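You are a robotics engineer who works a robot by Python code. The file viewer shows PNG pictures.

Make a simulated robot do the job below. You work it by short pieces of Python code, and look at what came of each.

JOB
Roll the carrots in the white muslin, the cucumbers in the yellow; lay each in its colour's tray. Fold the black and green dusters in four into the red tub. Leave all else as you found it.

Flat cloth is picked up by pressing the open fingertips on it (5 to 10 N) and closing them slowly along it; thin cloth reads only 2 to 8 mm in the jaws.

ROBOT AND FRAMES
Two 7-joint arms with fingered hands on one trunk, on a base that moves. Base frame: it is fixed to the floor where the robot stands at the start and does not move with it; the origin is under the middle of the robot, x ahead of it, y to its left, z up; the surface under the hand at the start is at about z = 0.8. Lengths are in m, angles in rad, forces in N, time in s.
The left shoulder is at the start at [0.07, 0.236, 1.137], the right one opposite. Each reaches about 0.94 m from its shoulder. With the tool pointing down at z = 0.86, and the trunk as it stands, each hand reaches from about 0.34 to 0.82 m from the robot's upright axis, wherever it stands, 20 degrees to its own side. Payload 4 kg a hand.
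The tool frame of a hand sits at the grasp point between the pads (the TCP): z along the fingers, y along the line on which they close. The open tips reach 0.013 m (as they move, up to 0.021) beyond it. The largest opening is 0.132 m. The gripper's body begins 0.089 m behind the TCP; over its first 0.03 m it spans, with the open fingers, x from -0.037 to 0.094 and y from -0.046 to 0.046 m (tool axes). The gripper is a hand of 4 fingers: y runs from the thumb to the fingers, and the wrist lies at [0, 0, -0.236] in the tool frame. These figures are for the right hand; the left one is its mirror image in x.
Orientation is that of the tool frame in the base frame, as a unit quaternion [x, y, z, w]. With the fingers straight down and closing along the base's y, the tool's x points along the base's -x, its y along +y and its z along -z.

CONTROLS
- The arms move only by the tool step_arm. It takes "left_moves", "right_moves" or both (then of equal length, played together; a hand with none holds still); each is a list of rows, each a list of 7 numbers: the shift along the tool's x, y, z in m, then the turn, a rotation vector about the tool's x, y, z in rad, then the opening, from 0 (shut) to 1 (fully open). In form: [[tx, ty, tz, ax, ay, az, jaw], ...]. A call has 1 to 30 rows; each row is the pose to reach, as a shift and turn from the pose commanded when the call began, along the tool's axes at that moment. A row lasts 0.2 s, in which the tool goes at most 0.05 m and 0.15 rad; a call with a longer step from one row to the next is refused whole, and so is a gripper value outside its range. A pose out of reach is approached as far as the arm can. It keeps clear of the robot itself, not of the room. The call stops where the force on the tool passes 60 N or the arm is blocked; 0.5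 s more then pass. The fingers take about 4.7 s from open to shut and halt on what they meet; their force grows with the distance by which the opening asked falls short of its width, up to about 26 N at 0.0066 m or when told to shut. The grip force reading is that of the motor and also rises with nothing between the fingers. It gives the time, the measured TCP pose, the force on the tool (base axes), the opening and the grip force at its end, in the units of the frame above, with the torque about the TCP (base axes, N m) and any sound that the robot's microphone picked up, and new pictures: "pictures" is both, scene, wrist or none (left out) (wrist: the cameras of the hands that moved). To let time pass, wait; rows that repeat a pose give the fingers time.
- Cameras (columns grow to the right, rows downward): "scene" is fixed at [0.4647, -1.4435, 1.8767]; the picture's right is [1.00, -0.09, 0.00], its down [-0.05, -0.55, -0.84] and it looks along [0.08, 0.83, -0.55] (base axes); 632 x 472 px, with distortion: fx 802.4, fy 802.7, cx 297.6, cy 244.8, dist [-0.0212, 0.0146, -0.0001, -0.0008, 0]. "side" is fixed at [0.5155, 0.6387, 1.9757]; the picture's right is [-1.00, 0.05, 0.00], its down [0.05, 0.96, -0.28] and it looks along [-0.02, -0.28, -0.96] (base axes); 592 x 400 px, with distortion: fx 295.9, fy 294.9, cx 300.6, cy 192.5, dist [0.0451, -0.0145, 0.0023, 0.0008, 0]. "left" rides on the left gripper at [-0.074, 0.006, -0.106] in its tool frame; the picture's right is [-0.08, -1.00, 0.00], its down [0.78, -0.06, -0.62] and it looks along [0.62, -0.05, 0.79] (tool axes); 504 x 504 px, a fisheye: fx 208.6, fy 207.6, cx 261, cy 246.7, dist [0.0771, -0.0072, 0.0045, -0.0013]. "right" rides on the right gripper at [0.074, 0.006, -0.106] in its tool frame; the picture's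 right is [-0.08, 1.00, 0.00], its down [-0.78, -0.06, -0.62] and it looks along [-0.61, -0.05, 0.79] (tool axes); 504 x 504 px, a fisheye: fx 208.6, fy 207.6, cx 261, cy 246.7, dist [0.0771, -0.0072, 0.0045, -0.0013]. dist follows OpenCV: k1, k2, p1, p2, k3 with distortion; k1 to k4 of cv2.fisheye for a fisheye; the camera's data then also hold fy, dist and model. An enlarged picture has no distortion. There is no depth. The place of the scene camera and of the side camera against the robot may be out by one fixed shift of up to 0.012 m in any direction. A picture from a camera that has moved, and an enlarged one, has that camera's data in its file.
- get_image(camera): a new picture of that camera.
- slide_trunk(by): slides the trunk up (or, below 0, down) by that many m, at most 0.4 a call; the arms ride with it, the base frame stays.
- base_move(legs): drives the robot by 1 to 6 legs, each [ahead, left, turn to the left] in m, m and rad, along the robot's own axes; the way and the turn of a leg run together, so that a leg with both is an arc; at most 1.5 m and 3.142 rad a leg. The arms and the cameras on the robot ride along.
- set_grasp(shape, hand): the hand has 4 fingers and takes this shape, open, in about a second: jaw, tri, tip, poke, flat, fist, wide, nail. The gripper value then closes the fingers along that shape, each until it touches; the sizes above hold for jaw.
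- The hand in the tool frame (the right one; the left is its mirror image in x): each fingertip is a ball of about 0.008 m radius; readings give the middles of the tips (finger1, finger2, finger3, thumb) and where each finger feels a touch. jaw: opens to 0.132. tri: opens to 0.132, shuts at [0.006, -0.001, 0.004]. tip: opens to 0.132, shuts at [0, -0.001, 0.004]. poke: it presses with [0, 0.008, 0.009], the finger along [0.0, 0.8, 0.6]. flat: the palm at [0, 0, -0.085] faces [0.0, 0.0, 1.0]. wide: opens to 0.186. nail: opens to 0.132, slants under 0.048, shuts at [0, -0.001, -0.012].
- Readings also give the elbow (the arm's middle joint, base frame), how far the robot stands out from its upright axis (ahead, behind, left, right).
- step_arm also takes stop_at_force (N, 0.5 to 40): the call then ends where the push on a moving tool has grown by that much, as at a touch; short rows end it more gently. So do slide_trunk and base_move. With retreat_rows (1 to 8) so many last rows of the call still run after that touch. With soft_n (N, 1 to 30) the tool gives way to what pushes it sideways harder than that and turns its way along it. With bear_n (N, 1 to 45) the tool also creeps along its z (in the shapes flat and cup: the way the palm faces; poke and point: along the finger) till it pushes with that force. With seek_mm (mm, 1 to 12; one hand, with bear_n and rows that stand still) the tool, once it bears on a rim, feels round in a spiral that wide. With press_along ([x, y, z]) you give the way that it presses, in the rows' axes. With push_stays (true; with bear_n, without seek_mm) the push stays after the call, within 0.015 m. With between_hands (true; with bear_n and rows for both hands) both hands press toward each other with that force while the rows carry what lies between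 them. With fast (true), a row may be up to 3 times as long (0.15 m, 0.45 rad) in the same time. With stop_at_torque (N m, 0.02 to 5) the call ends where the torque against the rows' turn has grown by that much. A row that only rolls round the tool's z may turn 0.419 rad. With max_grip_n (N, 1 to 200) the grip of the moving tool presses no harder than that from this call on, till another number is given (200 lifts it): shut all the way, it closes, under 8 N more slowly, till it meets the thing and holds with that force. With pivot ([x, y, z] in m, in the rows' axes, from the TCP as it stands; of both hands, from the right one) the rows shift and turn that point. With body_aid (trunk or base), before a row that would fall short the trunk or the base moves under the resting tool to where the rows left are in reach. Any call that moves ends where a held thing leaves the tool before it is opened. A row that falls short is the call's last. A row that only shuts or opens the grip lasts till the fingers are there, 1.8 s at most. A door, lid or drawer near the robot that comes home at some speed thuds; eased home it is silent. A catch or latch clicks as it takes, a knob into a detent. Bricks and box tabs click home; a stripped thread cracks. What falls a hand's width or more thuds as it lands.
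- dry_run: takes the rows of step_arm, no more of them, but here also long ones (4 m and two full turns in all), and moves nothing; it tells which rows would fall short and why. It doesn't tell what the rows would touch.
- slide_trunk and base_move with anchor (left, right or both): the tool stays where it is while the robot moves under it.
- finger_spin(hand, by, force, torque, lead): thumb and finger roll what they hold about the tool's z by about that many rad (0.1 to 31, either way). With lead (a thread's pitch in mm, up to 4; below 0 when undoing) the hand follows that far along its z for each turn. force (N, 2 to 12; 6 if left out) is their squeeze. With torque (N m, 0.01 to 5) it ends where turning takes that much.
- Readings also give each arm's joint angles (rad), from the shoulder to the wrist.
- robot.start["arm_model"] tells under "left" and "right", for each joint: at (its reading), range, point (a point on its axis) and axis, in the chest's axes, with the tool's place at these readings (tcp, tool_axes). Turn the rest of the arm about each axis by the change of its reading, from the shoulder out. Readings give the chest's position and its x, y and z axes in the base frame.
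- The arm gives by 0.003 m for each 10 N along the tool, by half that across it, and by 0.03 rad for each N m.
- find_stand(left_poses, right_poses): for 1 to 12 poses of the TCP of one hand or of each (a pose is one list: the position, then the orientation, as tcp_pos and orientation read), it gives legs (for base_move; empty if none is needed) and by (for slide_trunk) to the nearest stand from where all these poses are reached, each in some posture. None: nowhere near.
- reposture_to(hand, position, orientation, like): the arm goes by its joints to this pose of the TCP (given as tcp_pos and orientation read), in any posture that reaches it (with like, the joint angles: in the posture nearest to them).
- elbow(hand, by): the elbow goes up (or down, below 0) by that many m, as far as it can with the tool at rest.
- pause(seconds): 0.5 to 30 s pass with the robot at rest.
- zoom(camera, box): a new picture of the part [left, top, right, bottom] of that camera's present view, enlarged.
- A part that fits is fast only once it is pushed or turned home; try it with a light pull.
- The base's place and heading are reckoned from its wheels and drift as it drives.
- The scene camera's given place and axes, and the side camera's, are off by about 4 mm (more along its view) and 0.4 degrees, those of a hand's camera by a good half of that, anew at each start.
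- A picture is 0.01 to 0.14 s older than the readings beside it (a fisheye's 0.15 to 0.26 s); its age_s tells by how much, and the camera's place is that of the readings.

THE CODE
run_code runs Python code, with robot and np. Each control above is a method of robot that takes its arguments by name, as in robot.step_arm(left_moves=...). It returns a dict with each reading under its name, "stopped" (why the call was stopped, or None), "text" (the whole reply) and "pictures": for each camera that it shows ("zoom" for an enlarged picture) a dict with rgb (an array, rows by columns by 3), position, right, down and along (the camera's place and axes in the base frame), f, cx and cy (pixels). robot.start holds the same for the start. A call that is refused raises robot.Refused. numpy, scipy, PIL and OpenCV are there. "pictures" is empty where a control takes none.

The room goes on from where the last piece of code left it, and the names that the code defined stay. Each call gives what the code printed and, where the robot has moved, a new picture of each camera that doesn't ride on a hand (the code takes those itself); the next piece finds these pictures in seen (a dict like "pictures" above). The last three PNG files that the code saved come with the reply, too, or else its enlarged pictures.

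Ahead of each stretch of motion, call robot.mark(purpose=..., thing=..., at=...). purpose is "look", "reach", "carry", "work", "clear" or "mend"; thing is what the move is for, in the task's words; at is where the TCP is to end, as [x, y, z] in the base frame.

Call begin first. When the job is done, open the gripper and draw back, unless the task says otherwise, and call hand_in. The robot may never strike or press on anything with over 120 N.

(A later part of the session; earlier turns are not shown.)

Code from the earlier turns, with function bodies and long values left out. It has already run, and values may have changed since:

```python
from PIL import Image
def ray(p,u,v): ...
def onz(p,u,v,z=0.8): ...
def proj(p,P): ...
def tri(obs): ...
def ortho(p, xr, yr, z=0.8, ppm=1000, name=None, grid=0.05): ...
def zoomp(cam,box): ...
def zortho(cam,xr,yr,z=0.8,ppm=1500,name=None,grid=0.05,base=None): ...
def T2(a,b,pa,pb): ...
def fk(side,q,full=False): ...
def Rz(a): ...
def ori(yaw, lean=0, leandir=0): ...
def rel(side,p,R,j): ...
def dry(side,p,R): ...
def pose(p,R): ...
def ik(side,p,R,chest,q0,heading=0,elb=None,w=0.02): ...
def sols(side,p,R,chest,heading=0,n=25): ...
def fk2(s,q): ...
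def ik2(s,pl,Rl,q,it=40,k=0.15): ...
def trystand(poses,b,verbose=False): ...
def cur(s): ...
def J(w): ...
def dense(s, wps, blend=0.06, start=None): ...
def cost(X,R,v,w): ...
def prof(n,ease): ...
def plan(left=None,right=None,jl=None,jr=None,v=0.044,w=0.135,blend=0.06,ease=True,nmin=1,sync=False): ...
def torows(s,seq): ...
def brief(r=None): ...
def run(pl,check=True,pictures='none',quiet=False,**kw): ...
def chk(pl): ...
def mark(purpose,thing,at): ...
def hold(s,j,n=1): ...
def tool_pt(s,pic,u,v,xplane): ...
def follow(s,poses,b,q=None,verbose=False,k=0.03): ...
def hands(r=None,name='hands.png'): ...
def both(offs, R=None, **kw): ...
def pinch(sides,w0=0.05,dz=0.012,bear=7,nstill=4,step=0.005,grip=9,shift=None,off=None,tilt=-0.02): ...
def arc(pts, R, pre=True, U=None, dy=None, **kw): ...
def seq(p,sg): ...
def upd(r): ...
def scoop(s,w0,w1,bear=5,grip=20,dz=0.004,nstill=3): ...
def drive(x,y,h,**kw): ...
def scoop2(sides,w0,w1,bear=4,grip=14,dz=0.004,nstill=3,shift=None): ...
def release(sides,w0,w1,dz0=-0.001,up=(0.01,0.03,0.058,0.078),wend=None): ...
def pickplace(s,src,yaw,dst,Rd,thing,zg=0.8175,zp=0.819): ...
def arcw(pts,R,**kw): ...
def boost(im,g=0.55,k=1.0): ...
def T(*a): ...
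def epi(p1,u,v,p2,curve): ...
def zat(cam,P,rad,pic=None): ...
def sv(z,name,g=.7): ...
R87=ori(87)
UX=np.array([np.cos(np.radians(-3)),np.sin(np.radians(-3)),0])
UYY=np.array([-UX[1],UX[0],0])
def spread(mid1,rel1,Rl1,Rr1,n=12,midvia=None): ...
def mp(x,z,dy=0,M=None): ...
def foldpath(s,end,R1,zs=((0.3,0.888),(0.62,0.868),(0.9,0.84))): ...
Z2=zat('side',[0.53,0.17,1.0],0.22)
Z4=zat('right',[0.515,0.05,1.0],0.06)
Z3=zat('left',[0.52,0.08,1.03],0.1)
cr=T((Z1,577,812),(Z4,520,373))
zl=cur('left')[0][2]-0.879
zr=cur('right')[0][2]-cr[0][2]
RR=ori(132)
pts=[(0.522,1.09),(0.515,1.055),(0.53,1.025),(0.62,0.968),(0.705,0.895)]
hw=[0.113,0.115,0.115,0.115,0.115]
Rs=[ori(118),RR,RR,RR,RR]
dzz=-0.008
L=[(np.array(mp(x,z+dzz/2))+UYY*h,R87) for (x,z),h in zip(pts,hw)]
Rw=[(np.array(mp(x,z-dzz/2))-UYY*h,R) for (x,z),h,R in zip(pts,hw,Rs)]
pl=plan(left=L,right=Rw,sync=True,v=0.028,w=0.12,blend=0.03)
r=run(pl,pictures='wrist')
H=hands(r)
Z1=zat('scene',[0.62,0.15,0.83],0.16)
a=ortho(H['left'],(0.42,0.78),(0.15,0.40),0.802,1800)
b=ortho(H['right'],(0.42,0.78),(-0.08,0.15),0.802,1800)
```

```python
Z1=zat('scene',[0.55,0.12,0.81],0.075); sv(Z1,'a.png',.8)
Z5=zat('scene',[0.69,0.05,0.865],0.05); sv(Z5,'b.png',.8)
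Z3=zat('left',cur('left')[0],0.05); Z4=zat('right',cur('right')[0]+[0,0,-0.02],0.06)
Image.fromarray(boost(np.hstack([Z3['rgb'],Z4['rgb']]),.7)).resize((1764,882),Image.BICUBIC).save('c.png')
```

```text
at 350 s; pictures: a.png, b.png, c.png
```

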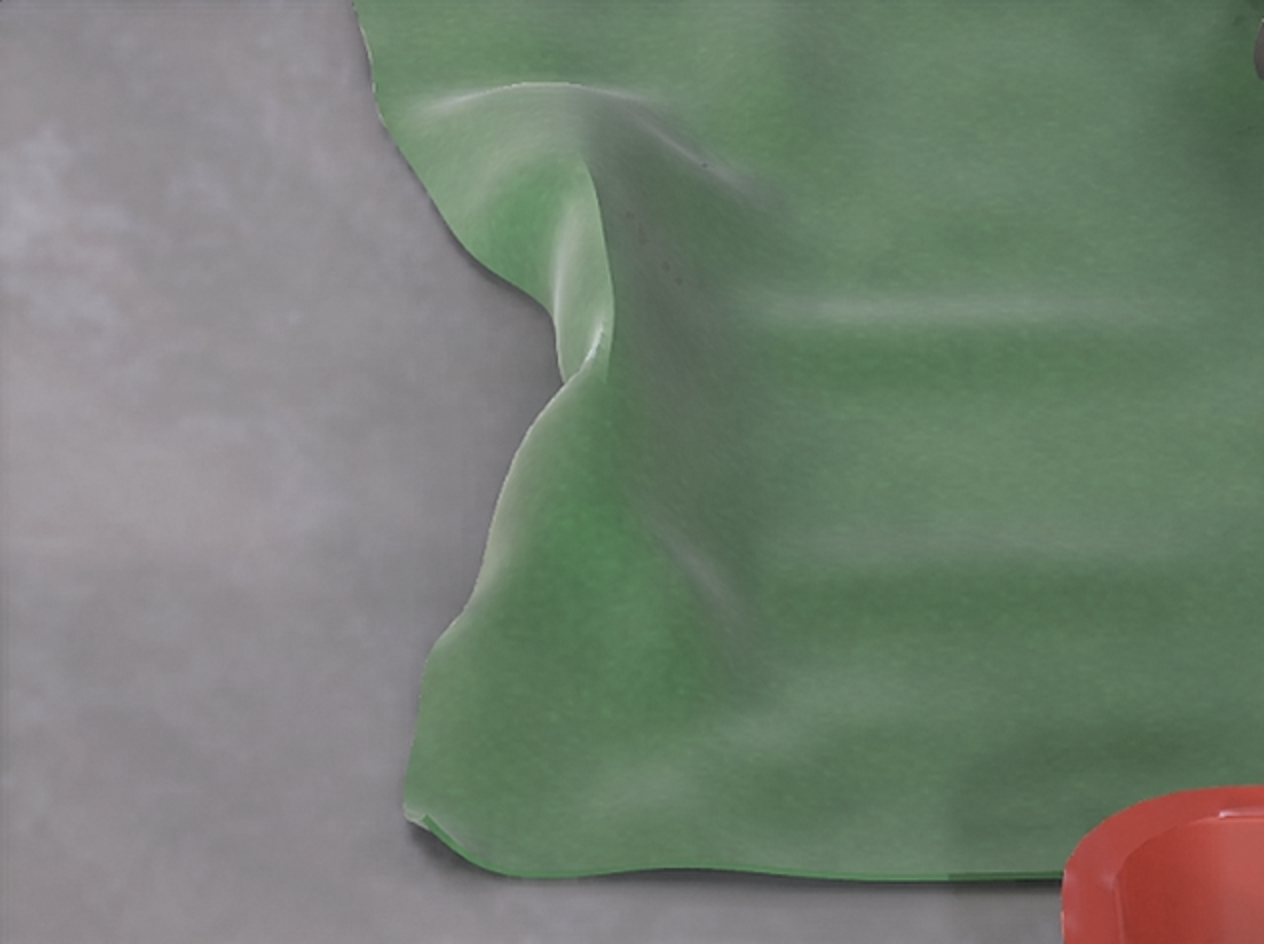

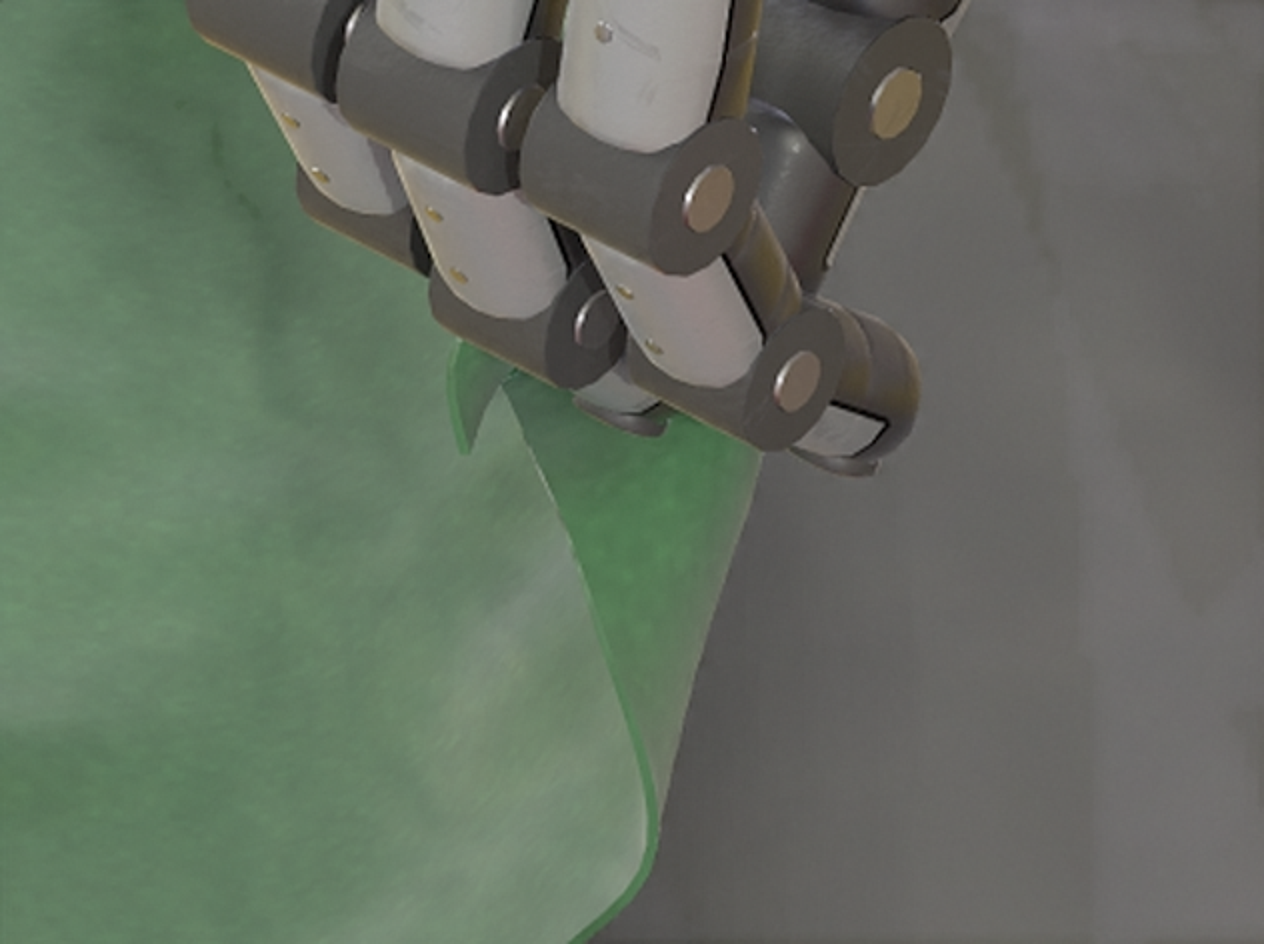

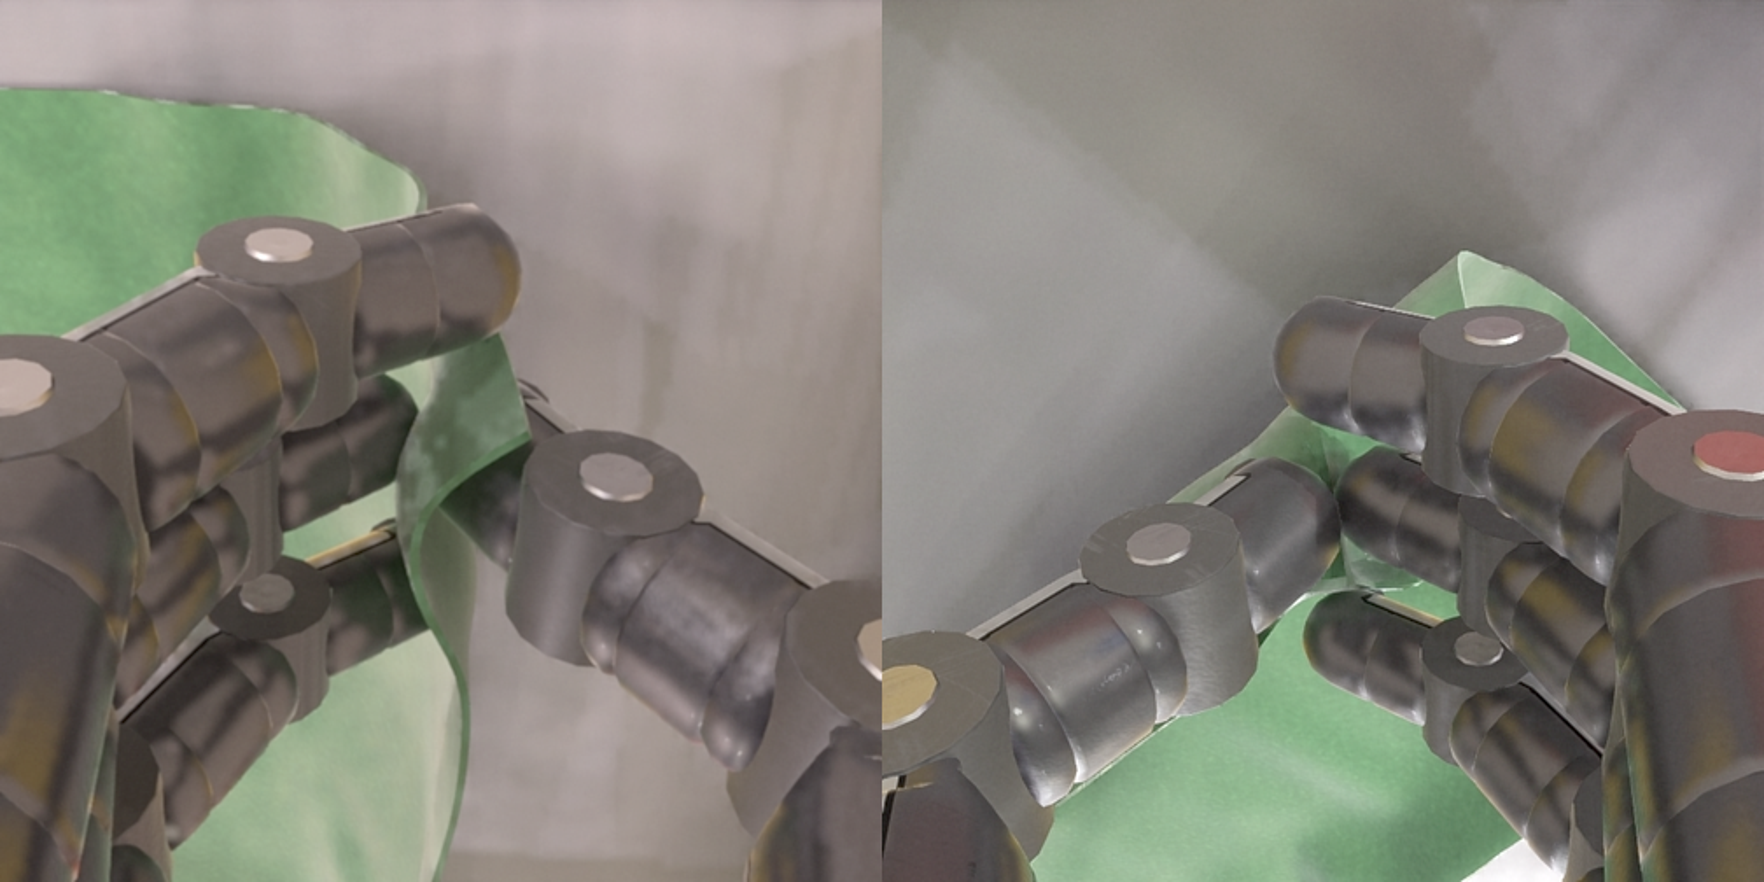

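```python
mark('work','green duster: draw it flat',[0.748,0.165,0.875])
pl_,Rl=cur('left'); pr_,Rr=cur('right')
pl=plan(left=[(pl_+UX*0.043+[0,0.003,-0.02],Rl)],right=[(pr_+UX*0.043+[0,0.0,-0.02],Rr)],sync=True,v=0.016); print(len(pl['left']))
r=run(pl,pictures='wrist')
H=hands(r)
Z1=zat('scene',[0.65,0.15,0.83],0.15); sv(Z1,'a.png',.8)
a=ortho(H['left'],(0.45,0.80),(0.15,0.40),0.802,1800); b=ortho(H['right'],(0.45,0.80),(-0.08,0.15),0.802,1800)
Image.fromarray(boost(np.hstack([a,b]),.8)).save('b.png')
```

```text
3
t 351.2 stopped None base [0.1024, 0.1171, -0.05] chest z 1.3478
  left [0.7533, 0.2807, 0.8699] F [-0.3, -0.1, 0.6] open 0.0 grip 9.3 elb [0.529, 0.41, 1.3201] q [1.541, 0.297, -2.171, 1.049, -1.009, 0.264, -0.735]
  right [0.7429, 0.0499, 0.8793] F [-0.4, 0.2, -0.5] open 0.0019 grip 8.5 elb [0.5068, -0.086, 1.3121] q [1.522, -0.077, -2.22, 0.819, -1.03, 0.377, -1.335]
at 351 s; pictures: scene, side, hands.png, a.png, b.png
```

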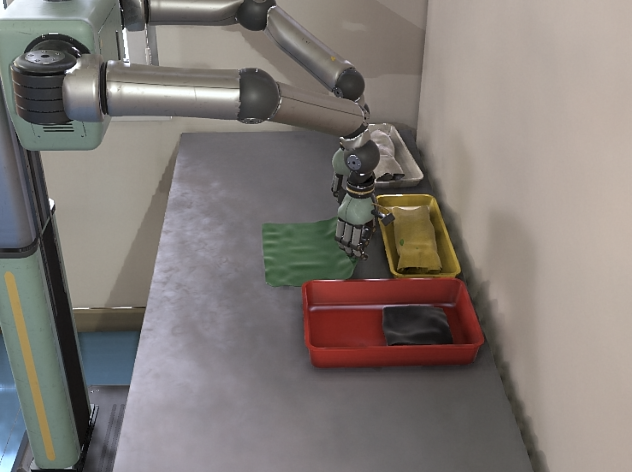

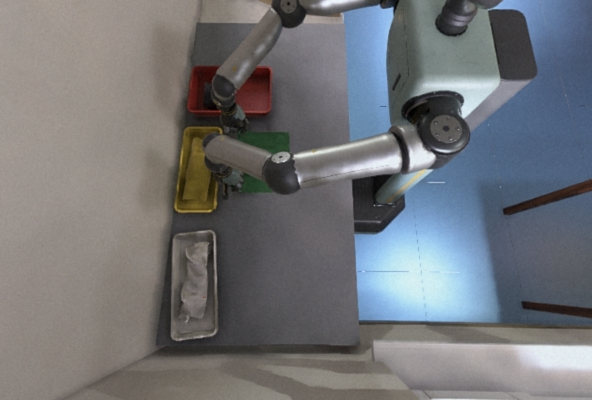

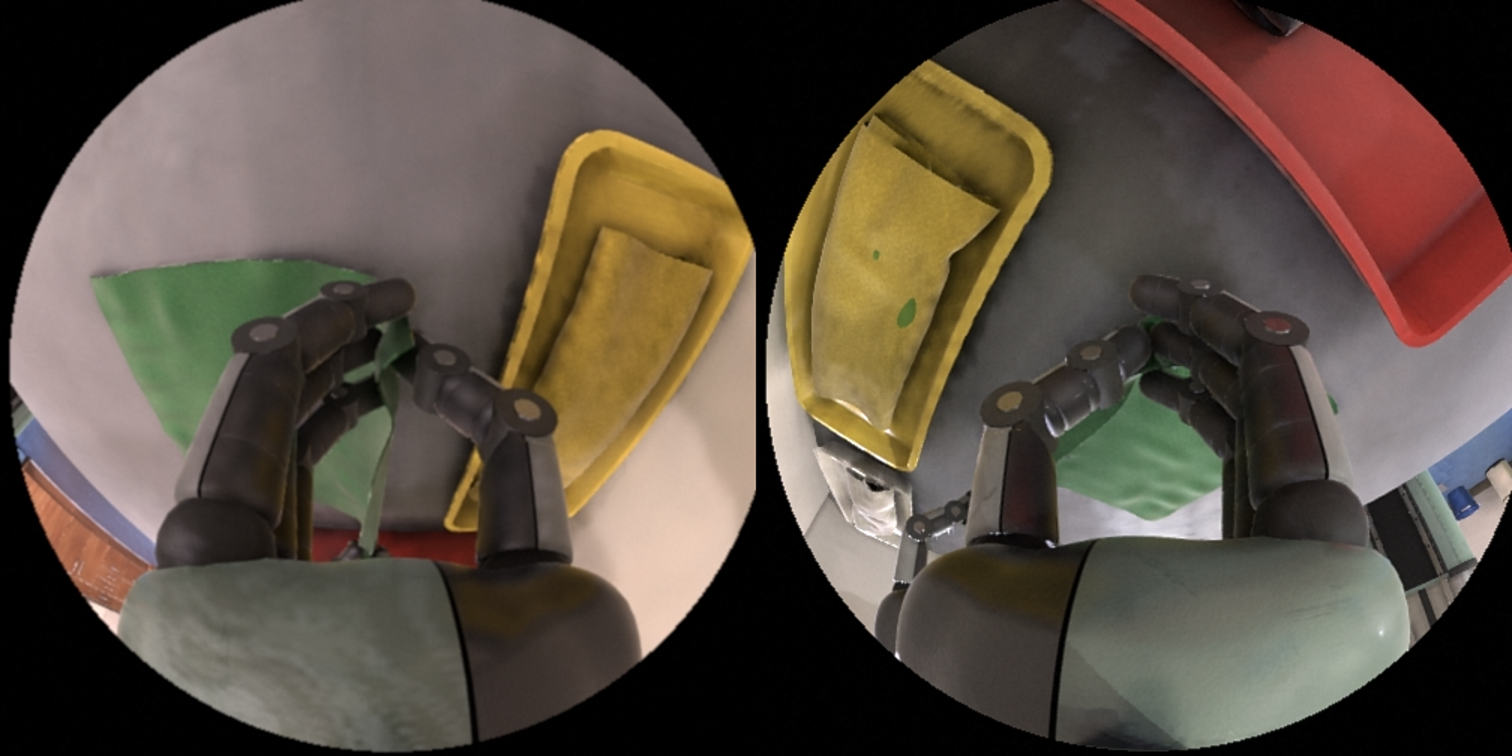

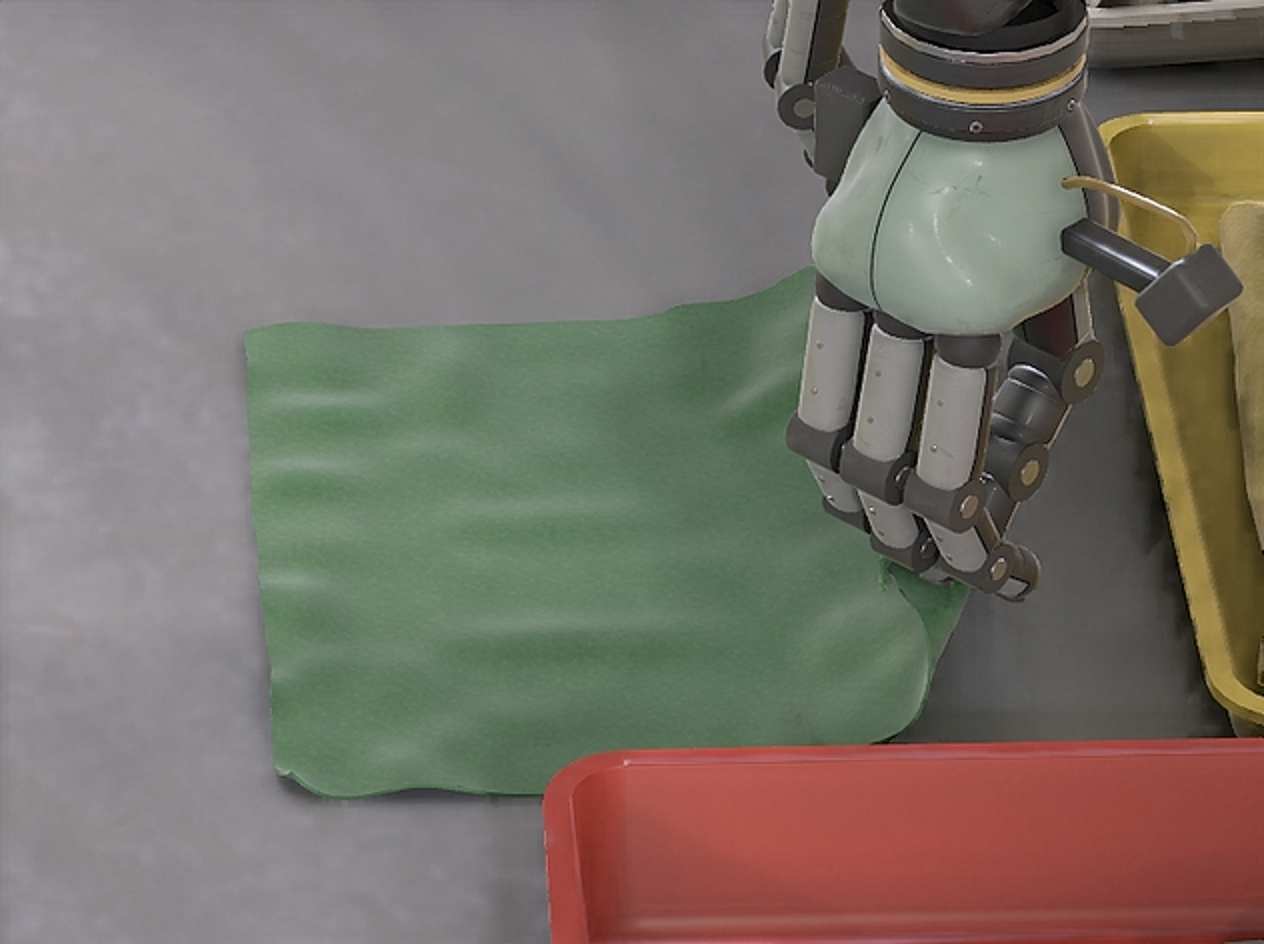

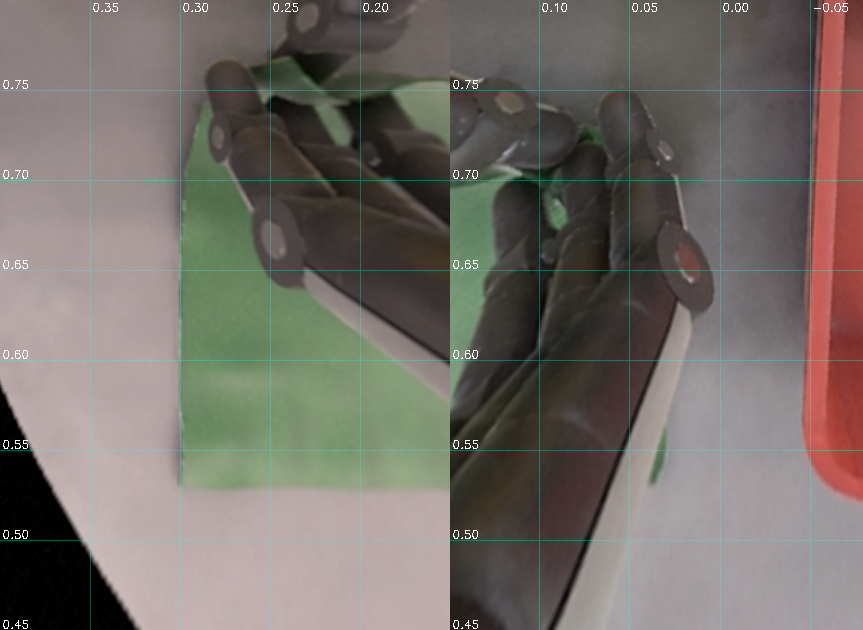

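```python
RLg=ori(89,20,-1); RRg=ori(134,22,222)
mark('work','green duster: first fold',[0.549,0.167,0.848])
zs=((0.3,0.895),(0.6,0.885),(0.87,0.862))
pl=plan(left=foldpath('left',(0.550,0.281,0.846),RLg,zs),right=foldpath('right',(0.551,0.051,0.850),RRg,zs),sync=True,v=0.026,blend=0.04); print(len(pl['left']))
r=run(pl,pictures='wrist')
H=hands(r)
Z1=zat('scene',[0.58,0.08,0.82],0.075); sv(Z1,'a.png',.8)
Z3=zat('left',cur('left')[0]+[0.02,0,-0.02],0.08); Z4=zat('right',cur('right')[0]+[0.0,0,-0.02],0.08)
Image.fromarray(boost(np.hstack([Z3['rgb'],Z4['rgb']]),.7)).resize((1764,882),Image.BICUBIC).save('b.png')
```

```text
10
t 353.8 stopped None base [0.1024, 0.1171, -0.05] chest z 1.3472
  left [0.5494, 0.2815, 0.8478] F [0.0, 0.0, 0.7] open 0.0 grip 9.0 elb [0.478, 0.534, 1.295] q [1.447, 0.679, -2.171, 2.091, -0.904, -0.74, -0.276]
  right [0.5499, 0.0509, 0.8506] F [0.0, 0.4, -0.1] open 0.0019 grip 8.9 elb [0.5041, -0.0761, 1.2978] q [1.48, -0.105, -2.183, 1.203, -1.304, 0.323, -1.089]
at 354 s; pictures: scene, side, hands.png, a.png, b.png
```

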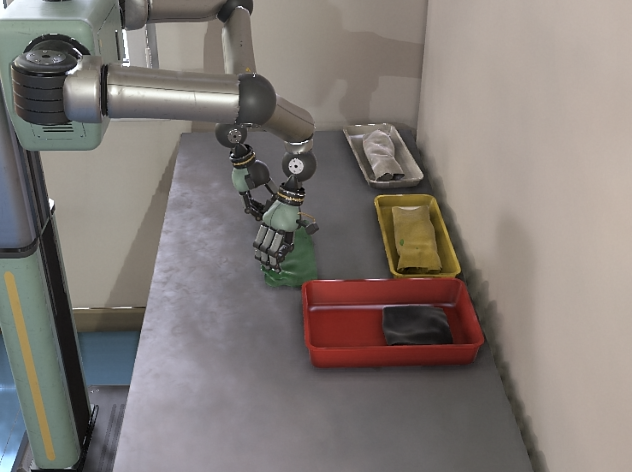

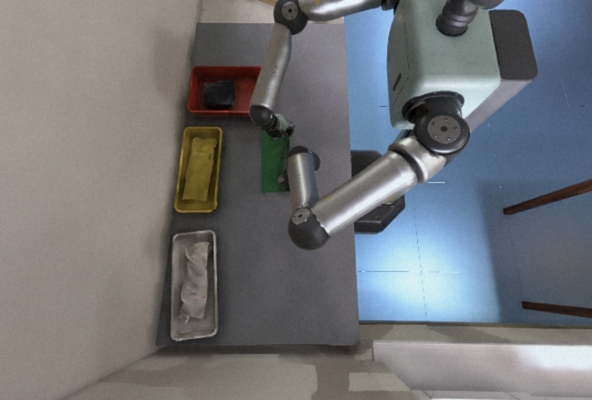

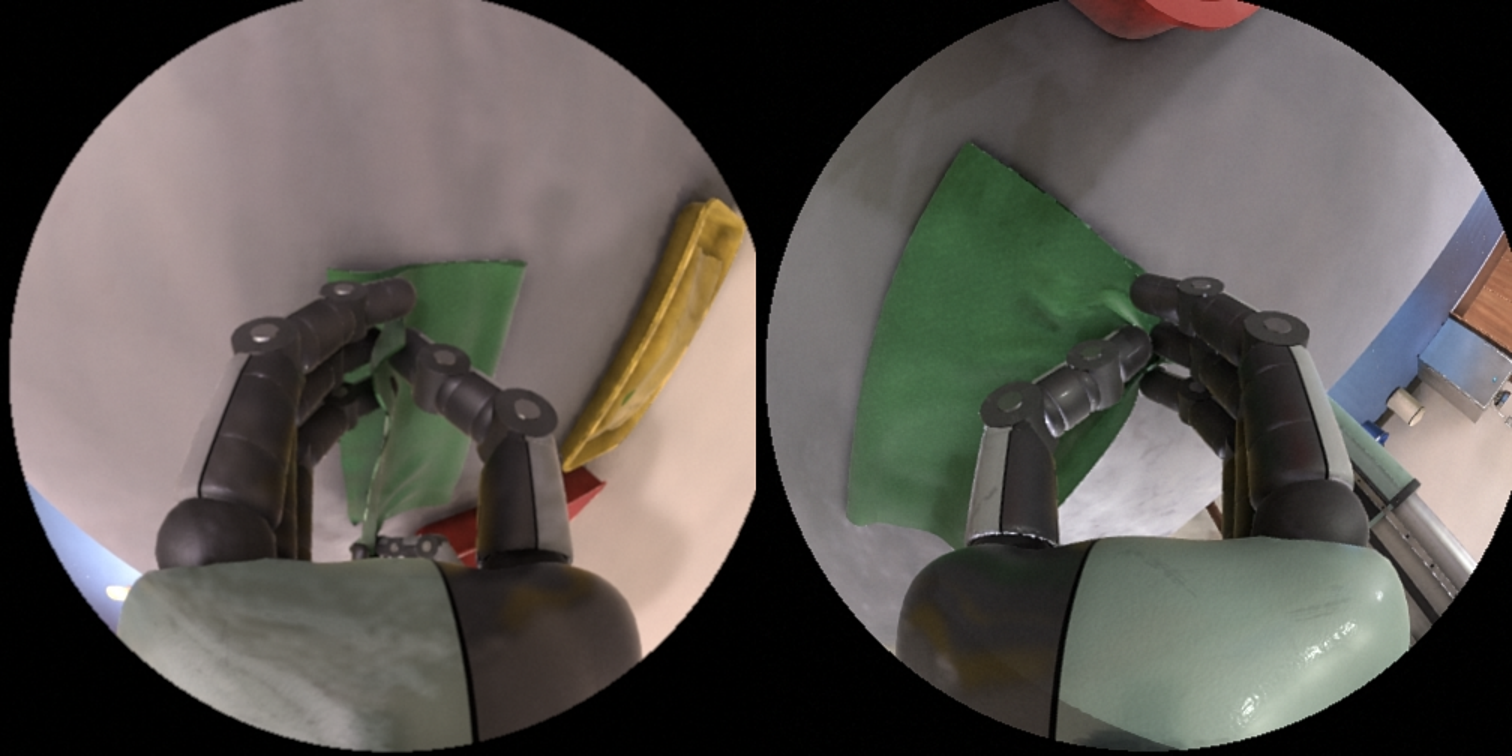

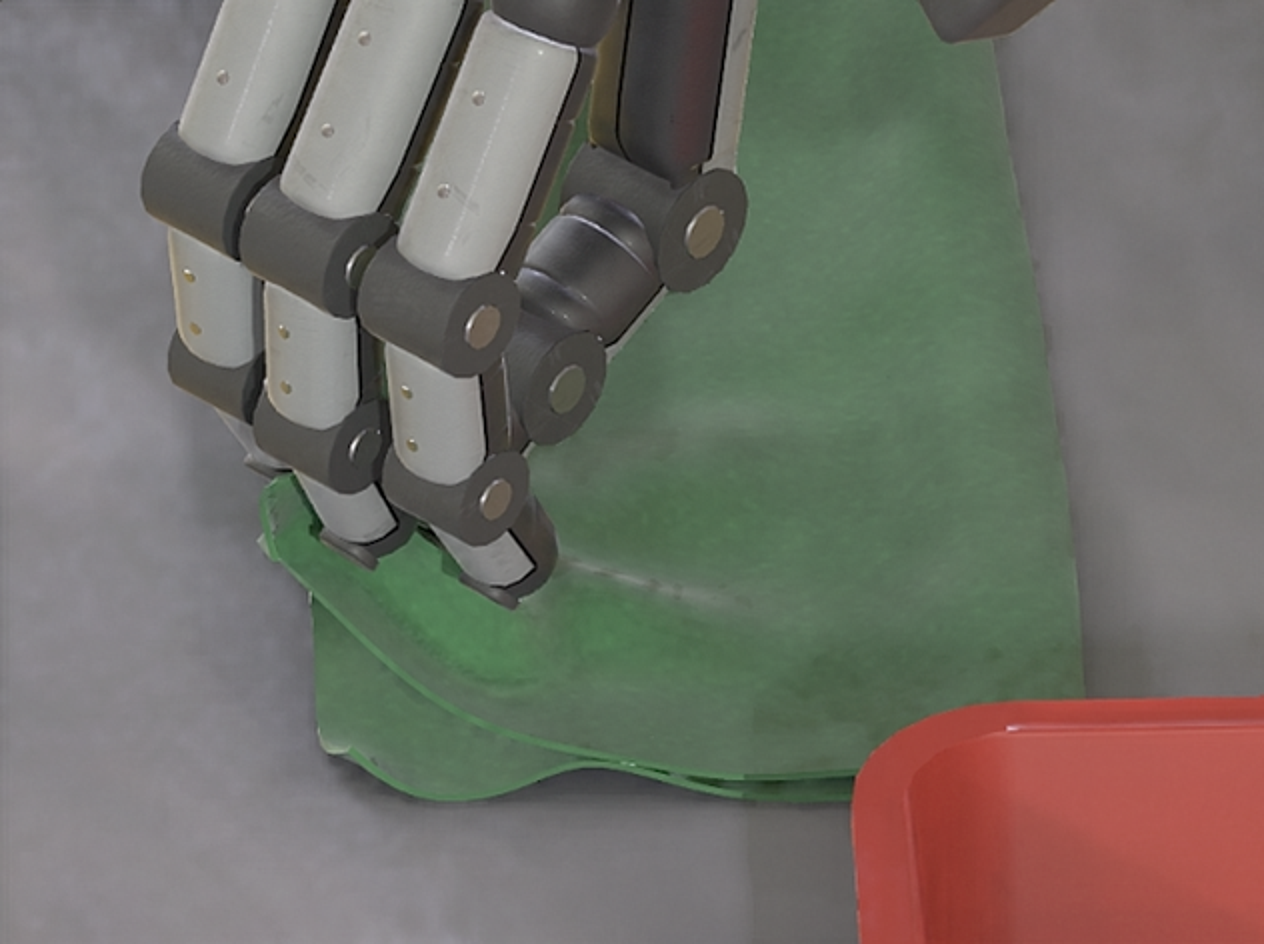

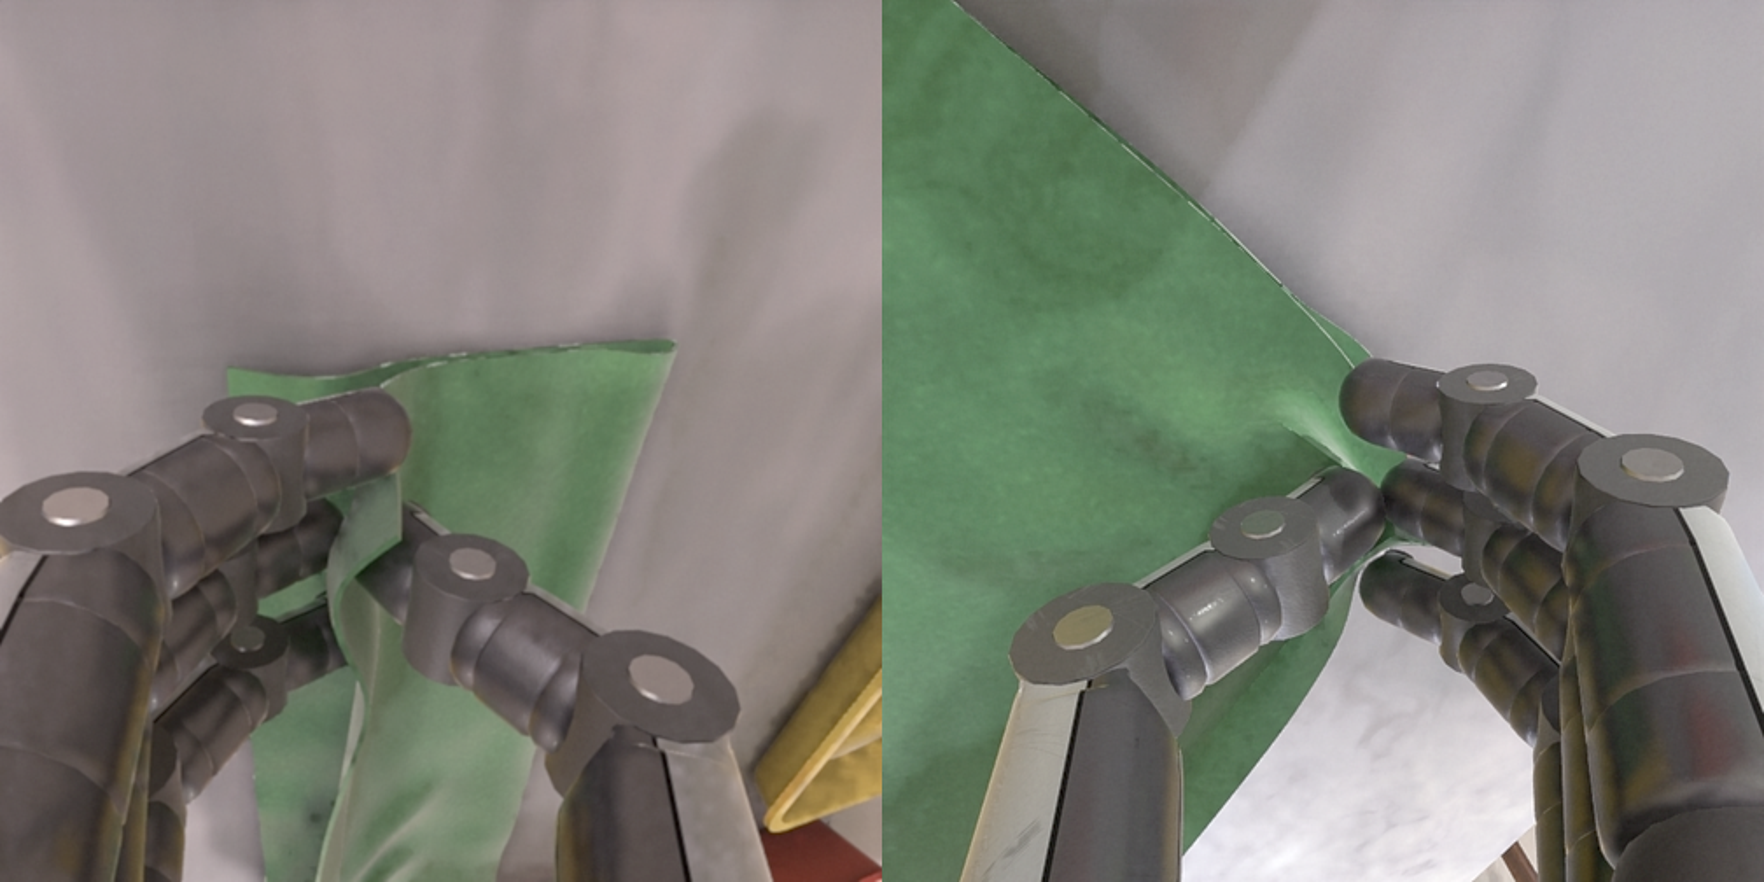

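```python
mark('work','green duster: first fold',[0.552,0.167,0.826])
pl=plan(left=[((0.547,0.282,0.826),RLg)],right=[((0.558,0.053,0.827),RRg)],sync=True,v=0.009); print(len(pl['left']))
r=run(pl)
Z1=zat('scene',[0.59,0.08,0.82],0.075); sv(Z1,'a.png',.8)
H=hands()
a=ortho(H['left'],(0.48,0.72),(0.17,0.36),0.805,2500); b=ortho(H['right'],(0.48,0.72),(-0.02,0.17),0.805,2500)
Image.fromarray(boost(np.hstack([a,b]),.7)).save('b.png')
```

```text
3
t 355.0 stopped None base [0.1024, 0.1171, -0.05] chest z 1.3472
  left [0.5481, 0.2827, 0.8252] F [0.0, 0.4, 0.5] open 0.0 grip 9.2 elb [0.4758, 0.5321, 1.279] q [1.396, 0.672, -2.187, 2.046, -0.833, -0.775, -0.328]
  right [0.5581, 0.0532, 0.8274] F [0.0, -0.1, -0.2] open 0.0019 grip 9.2 elb [0.4991, -0.0611, 1.281] q [1.429, -0.15, -2.227, 1.086, -1.281, 0.34, -1.14]
at 355 s; pictures: scene, side, a.png, hands.png, b.png
```

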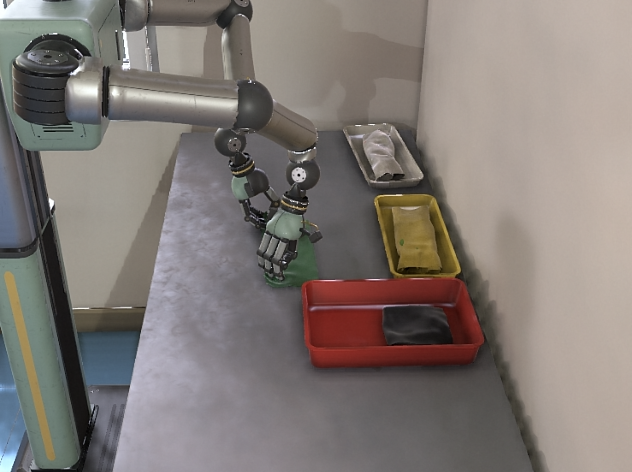

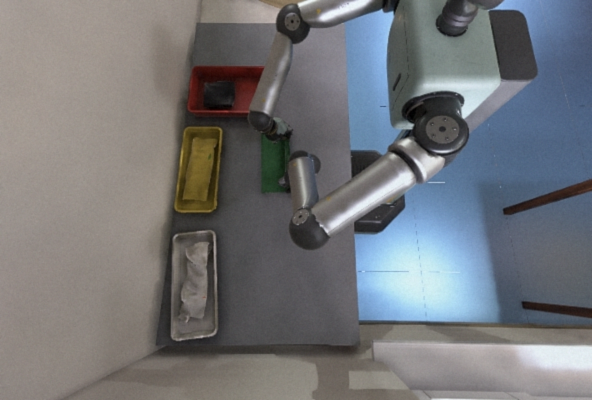

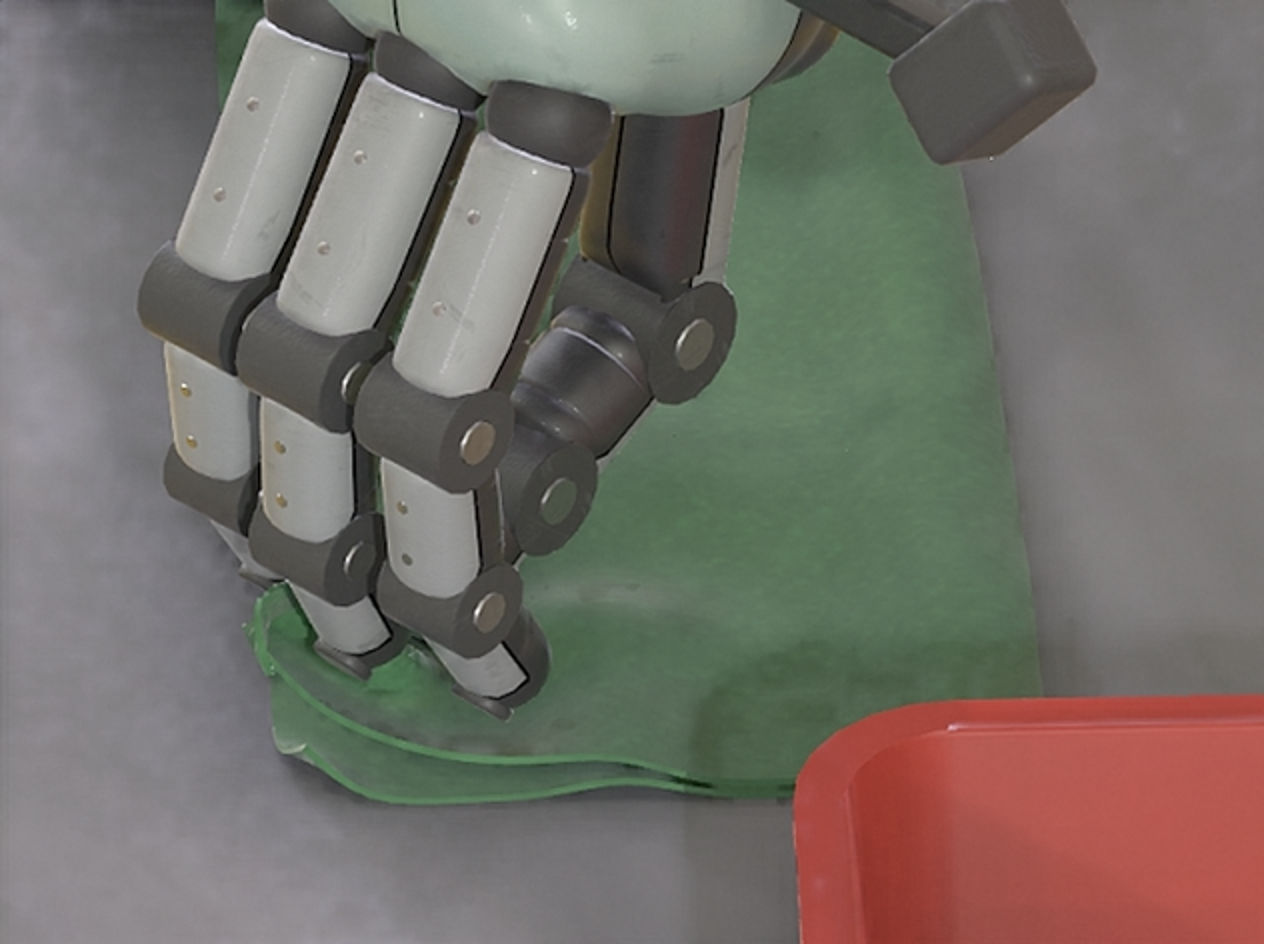

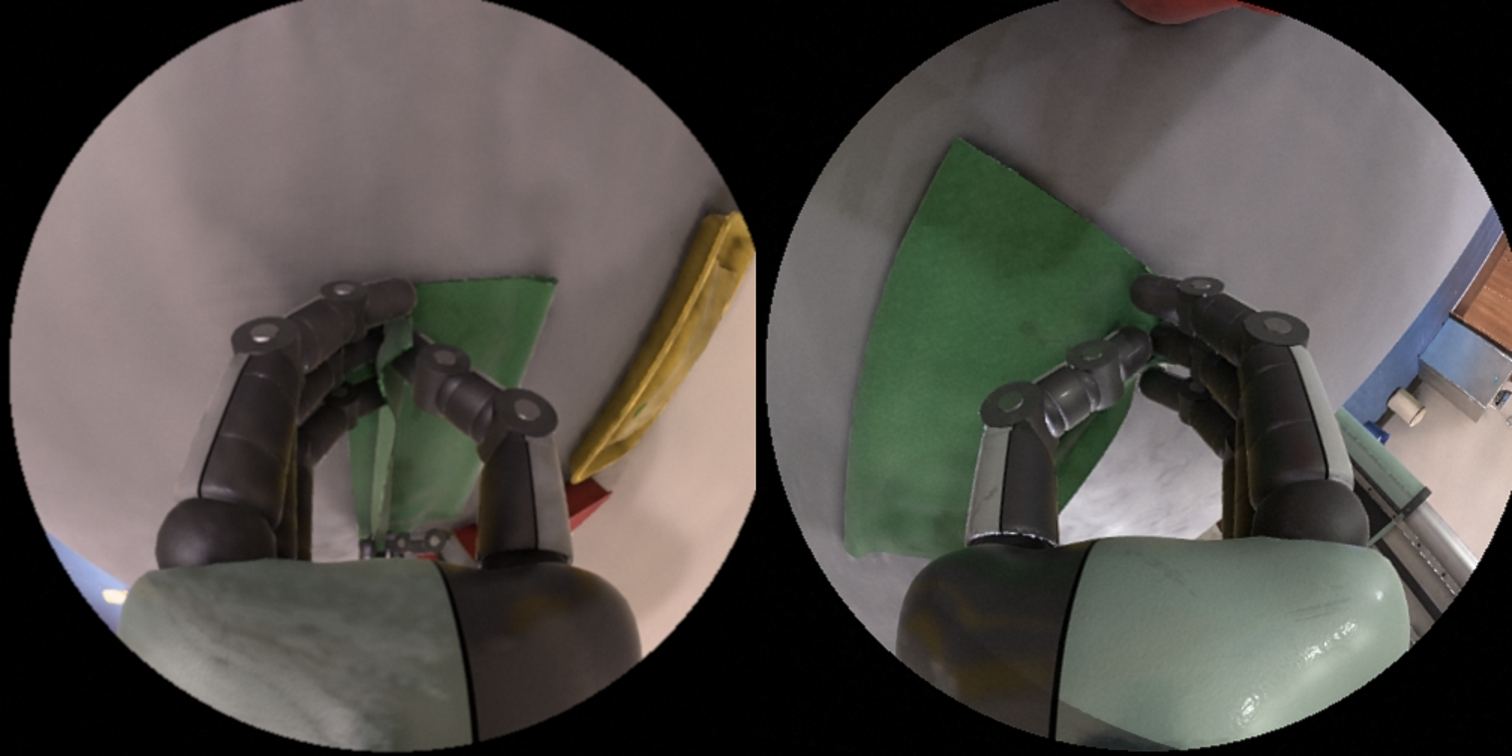

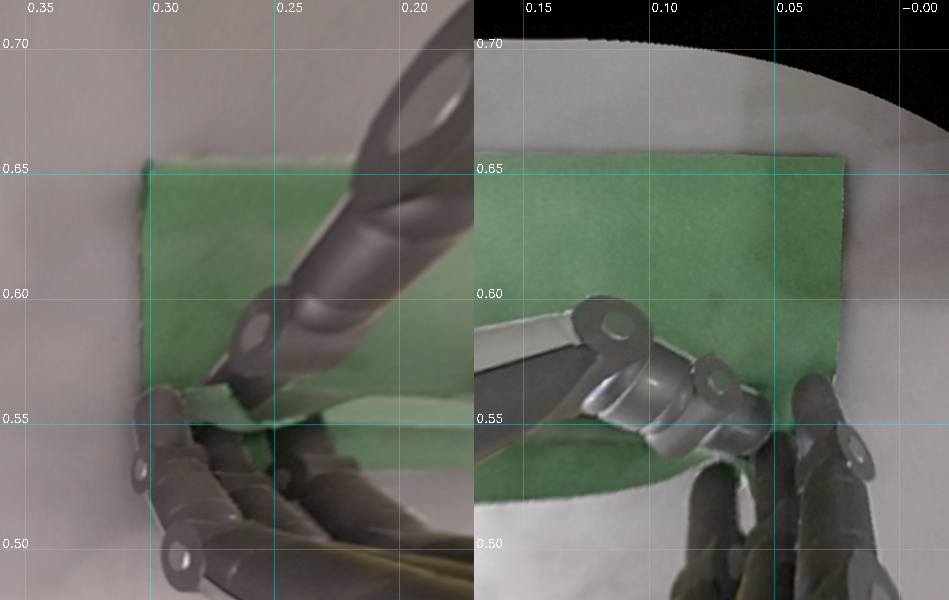

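```python
mark('clear','green duster',[0.53,0.167,0.88])
pl={}
p,R=cur('left'); pl['left']=[(p+[dx,0.002*f,dz],R,J(w)) for w,dx,f,dz in[(0.005,-0.003,0.3,0),(0.011,-0.006,0.6,0),(0.0165,-0.009,0.9,0.0005),(0.022,-0.012,1,0.001),(0.0275,-0.016,1.2,0.003),(0.033,-0.021,1.5,0.008),(0.038,-0.028,1.8,0.022),(0.043,-0.038,3,0.042),(0.046,-0.045,5,0.058)]]
p,R=cur('right'); o=np.array([np.cos(np.radians(224)),np.sin(np.radians(224)),0])
pl['right']=[(p+o*d+[0,0,dz],R,J(w)) for w,d,dz in[(0.005,0.001,0.0005),(0.011,0.003,0.001),(0.0165,0.005,0.002),(0.022,0.006,0.004),(0.0275,0.007,0.008),(0.033,0.007,0.016),(0.038,0.005,0.03),(0.043,0.0,0.044),(0.048,-0.005,0.052)]]
r=run(pl,pictures='wrist')
H=hands(r)
Z1=zat('scene',[0.59,0.15,0.81],0.11); sv(Z1,'a.png',.8)
a=ortho(H['left'],(0.48,0.72),(0.17,0.36),0.805,2500); b=ortho(H['right'],(0.48,0.72),(-0.02,0.17),0.805,2500)
Image.fromarray(boost(np.hstack([a,b]),.7)).save('b.png')
```

```text
t 357.4 stopped None base [0.1024, 0.1171, -0.05] chest z 1.348
  left [0.5034, 0.2919, 0.8834] F [-0.1, 0.3, 0.8] open 0.0456 grip 0.0 elb [0.4689, 0.5491, 1.3011] q [1.461, 0.733, -2.135, 2.292, -1.084, -0.822, -0.082]
  right [0.5622, 0.0568, 0.8787] F [-0.1, 0.0, -0.5] open 0.0466 grip 0.0 elb [0.506, -0.069, 1.3221] q [1.546, -0.124, -2.196, 1.204, -1.311, 0.393, -1.091]
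at 357 s; pictures: scene, side, hands.png, a.png, b.png
```

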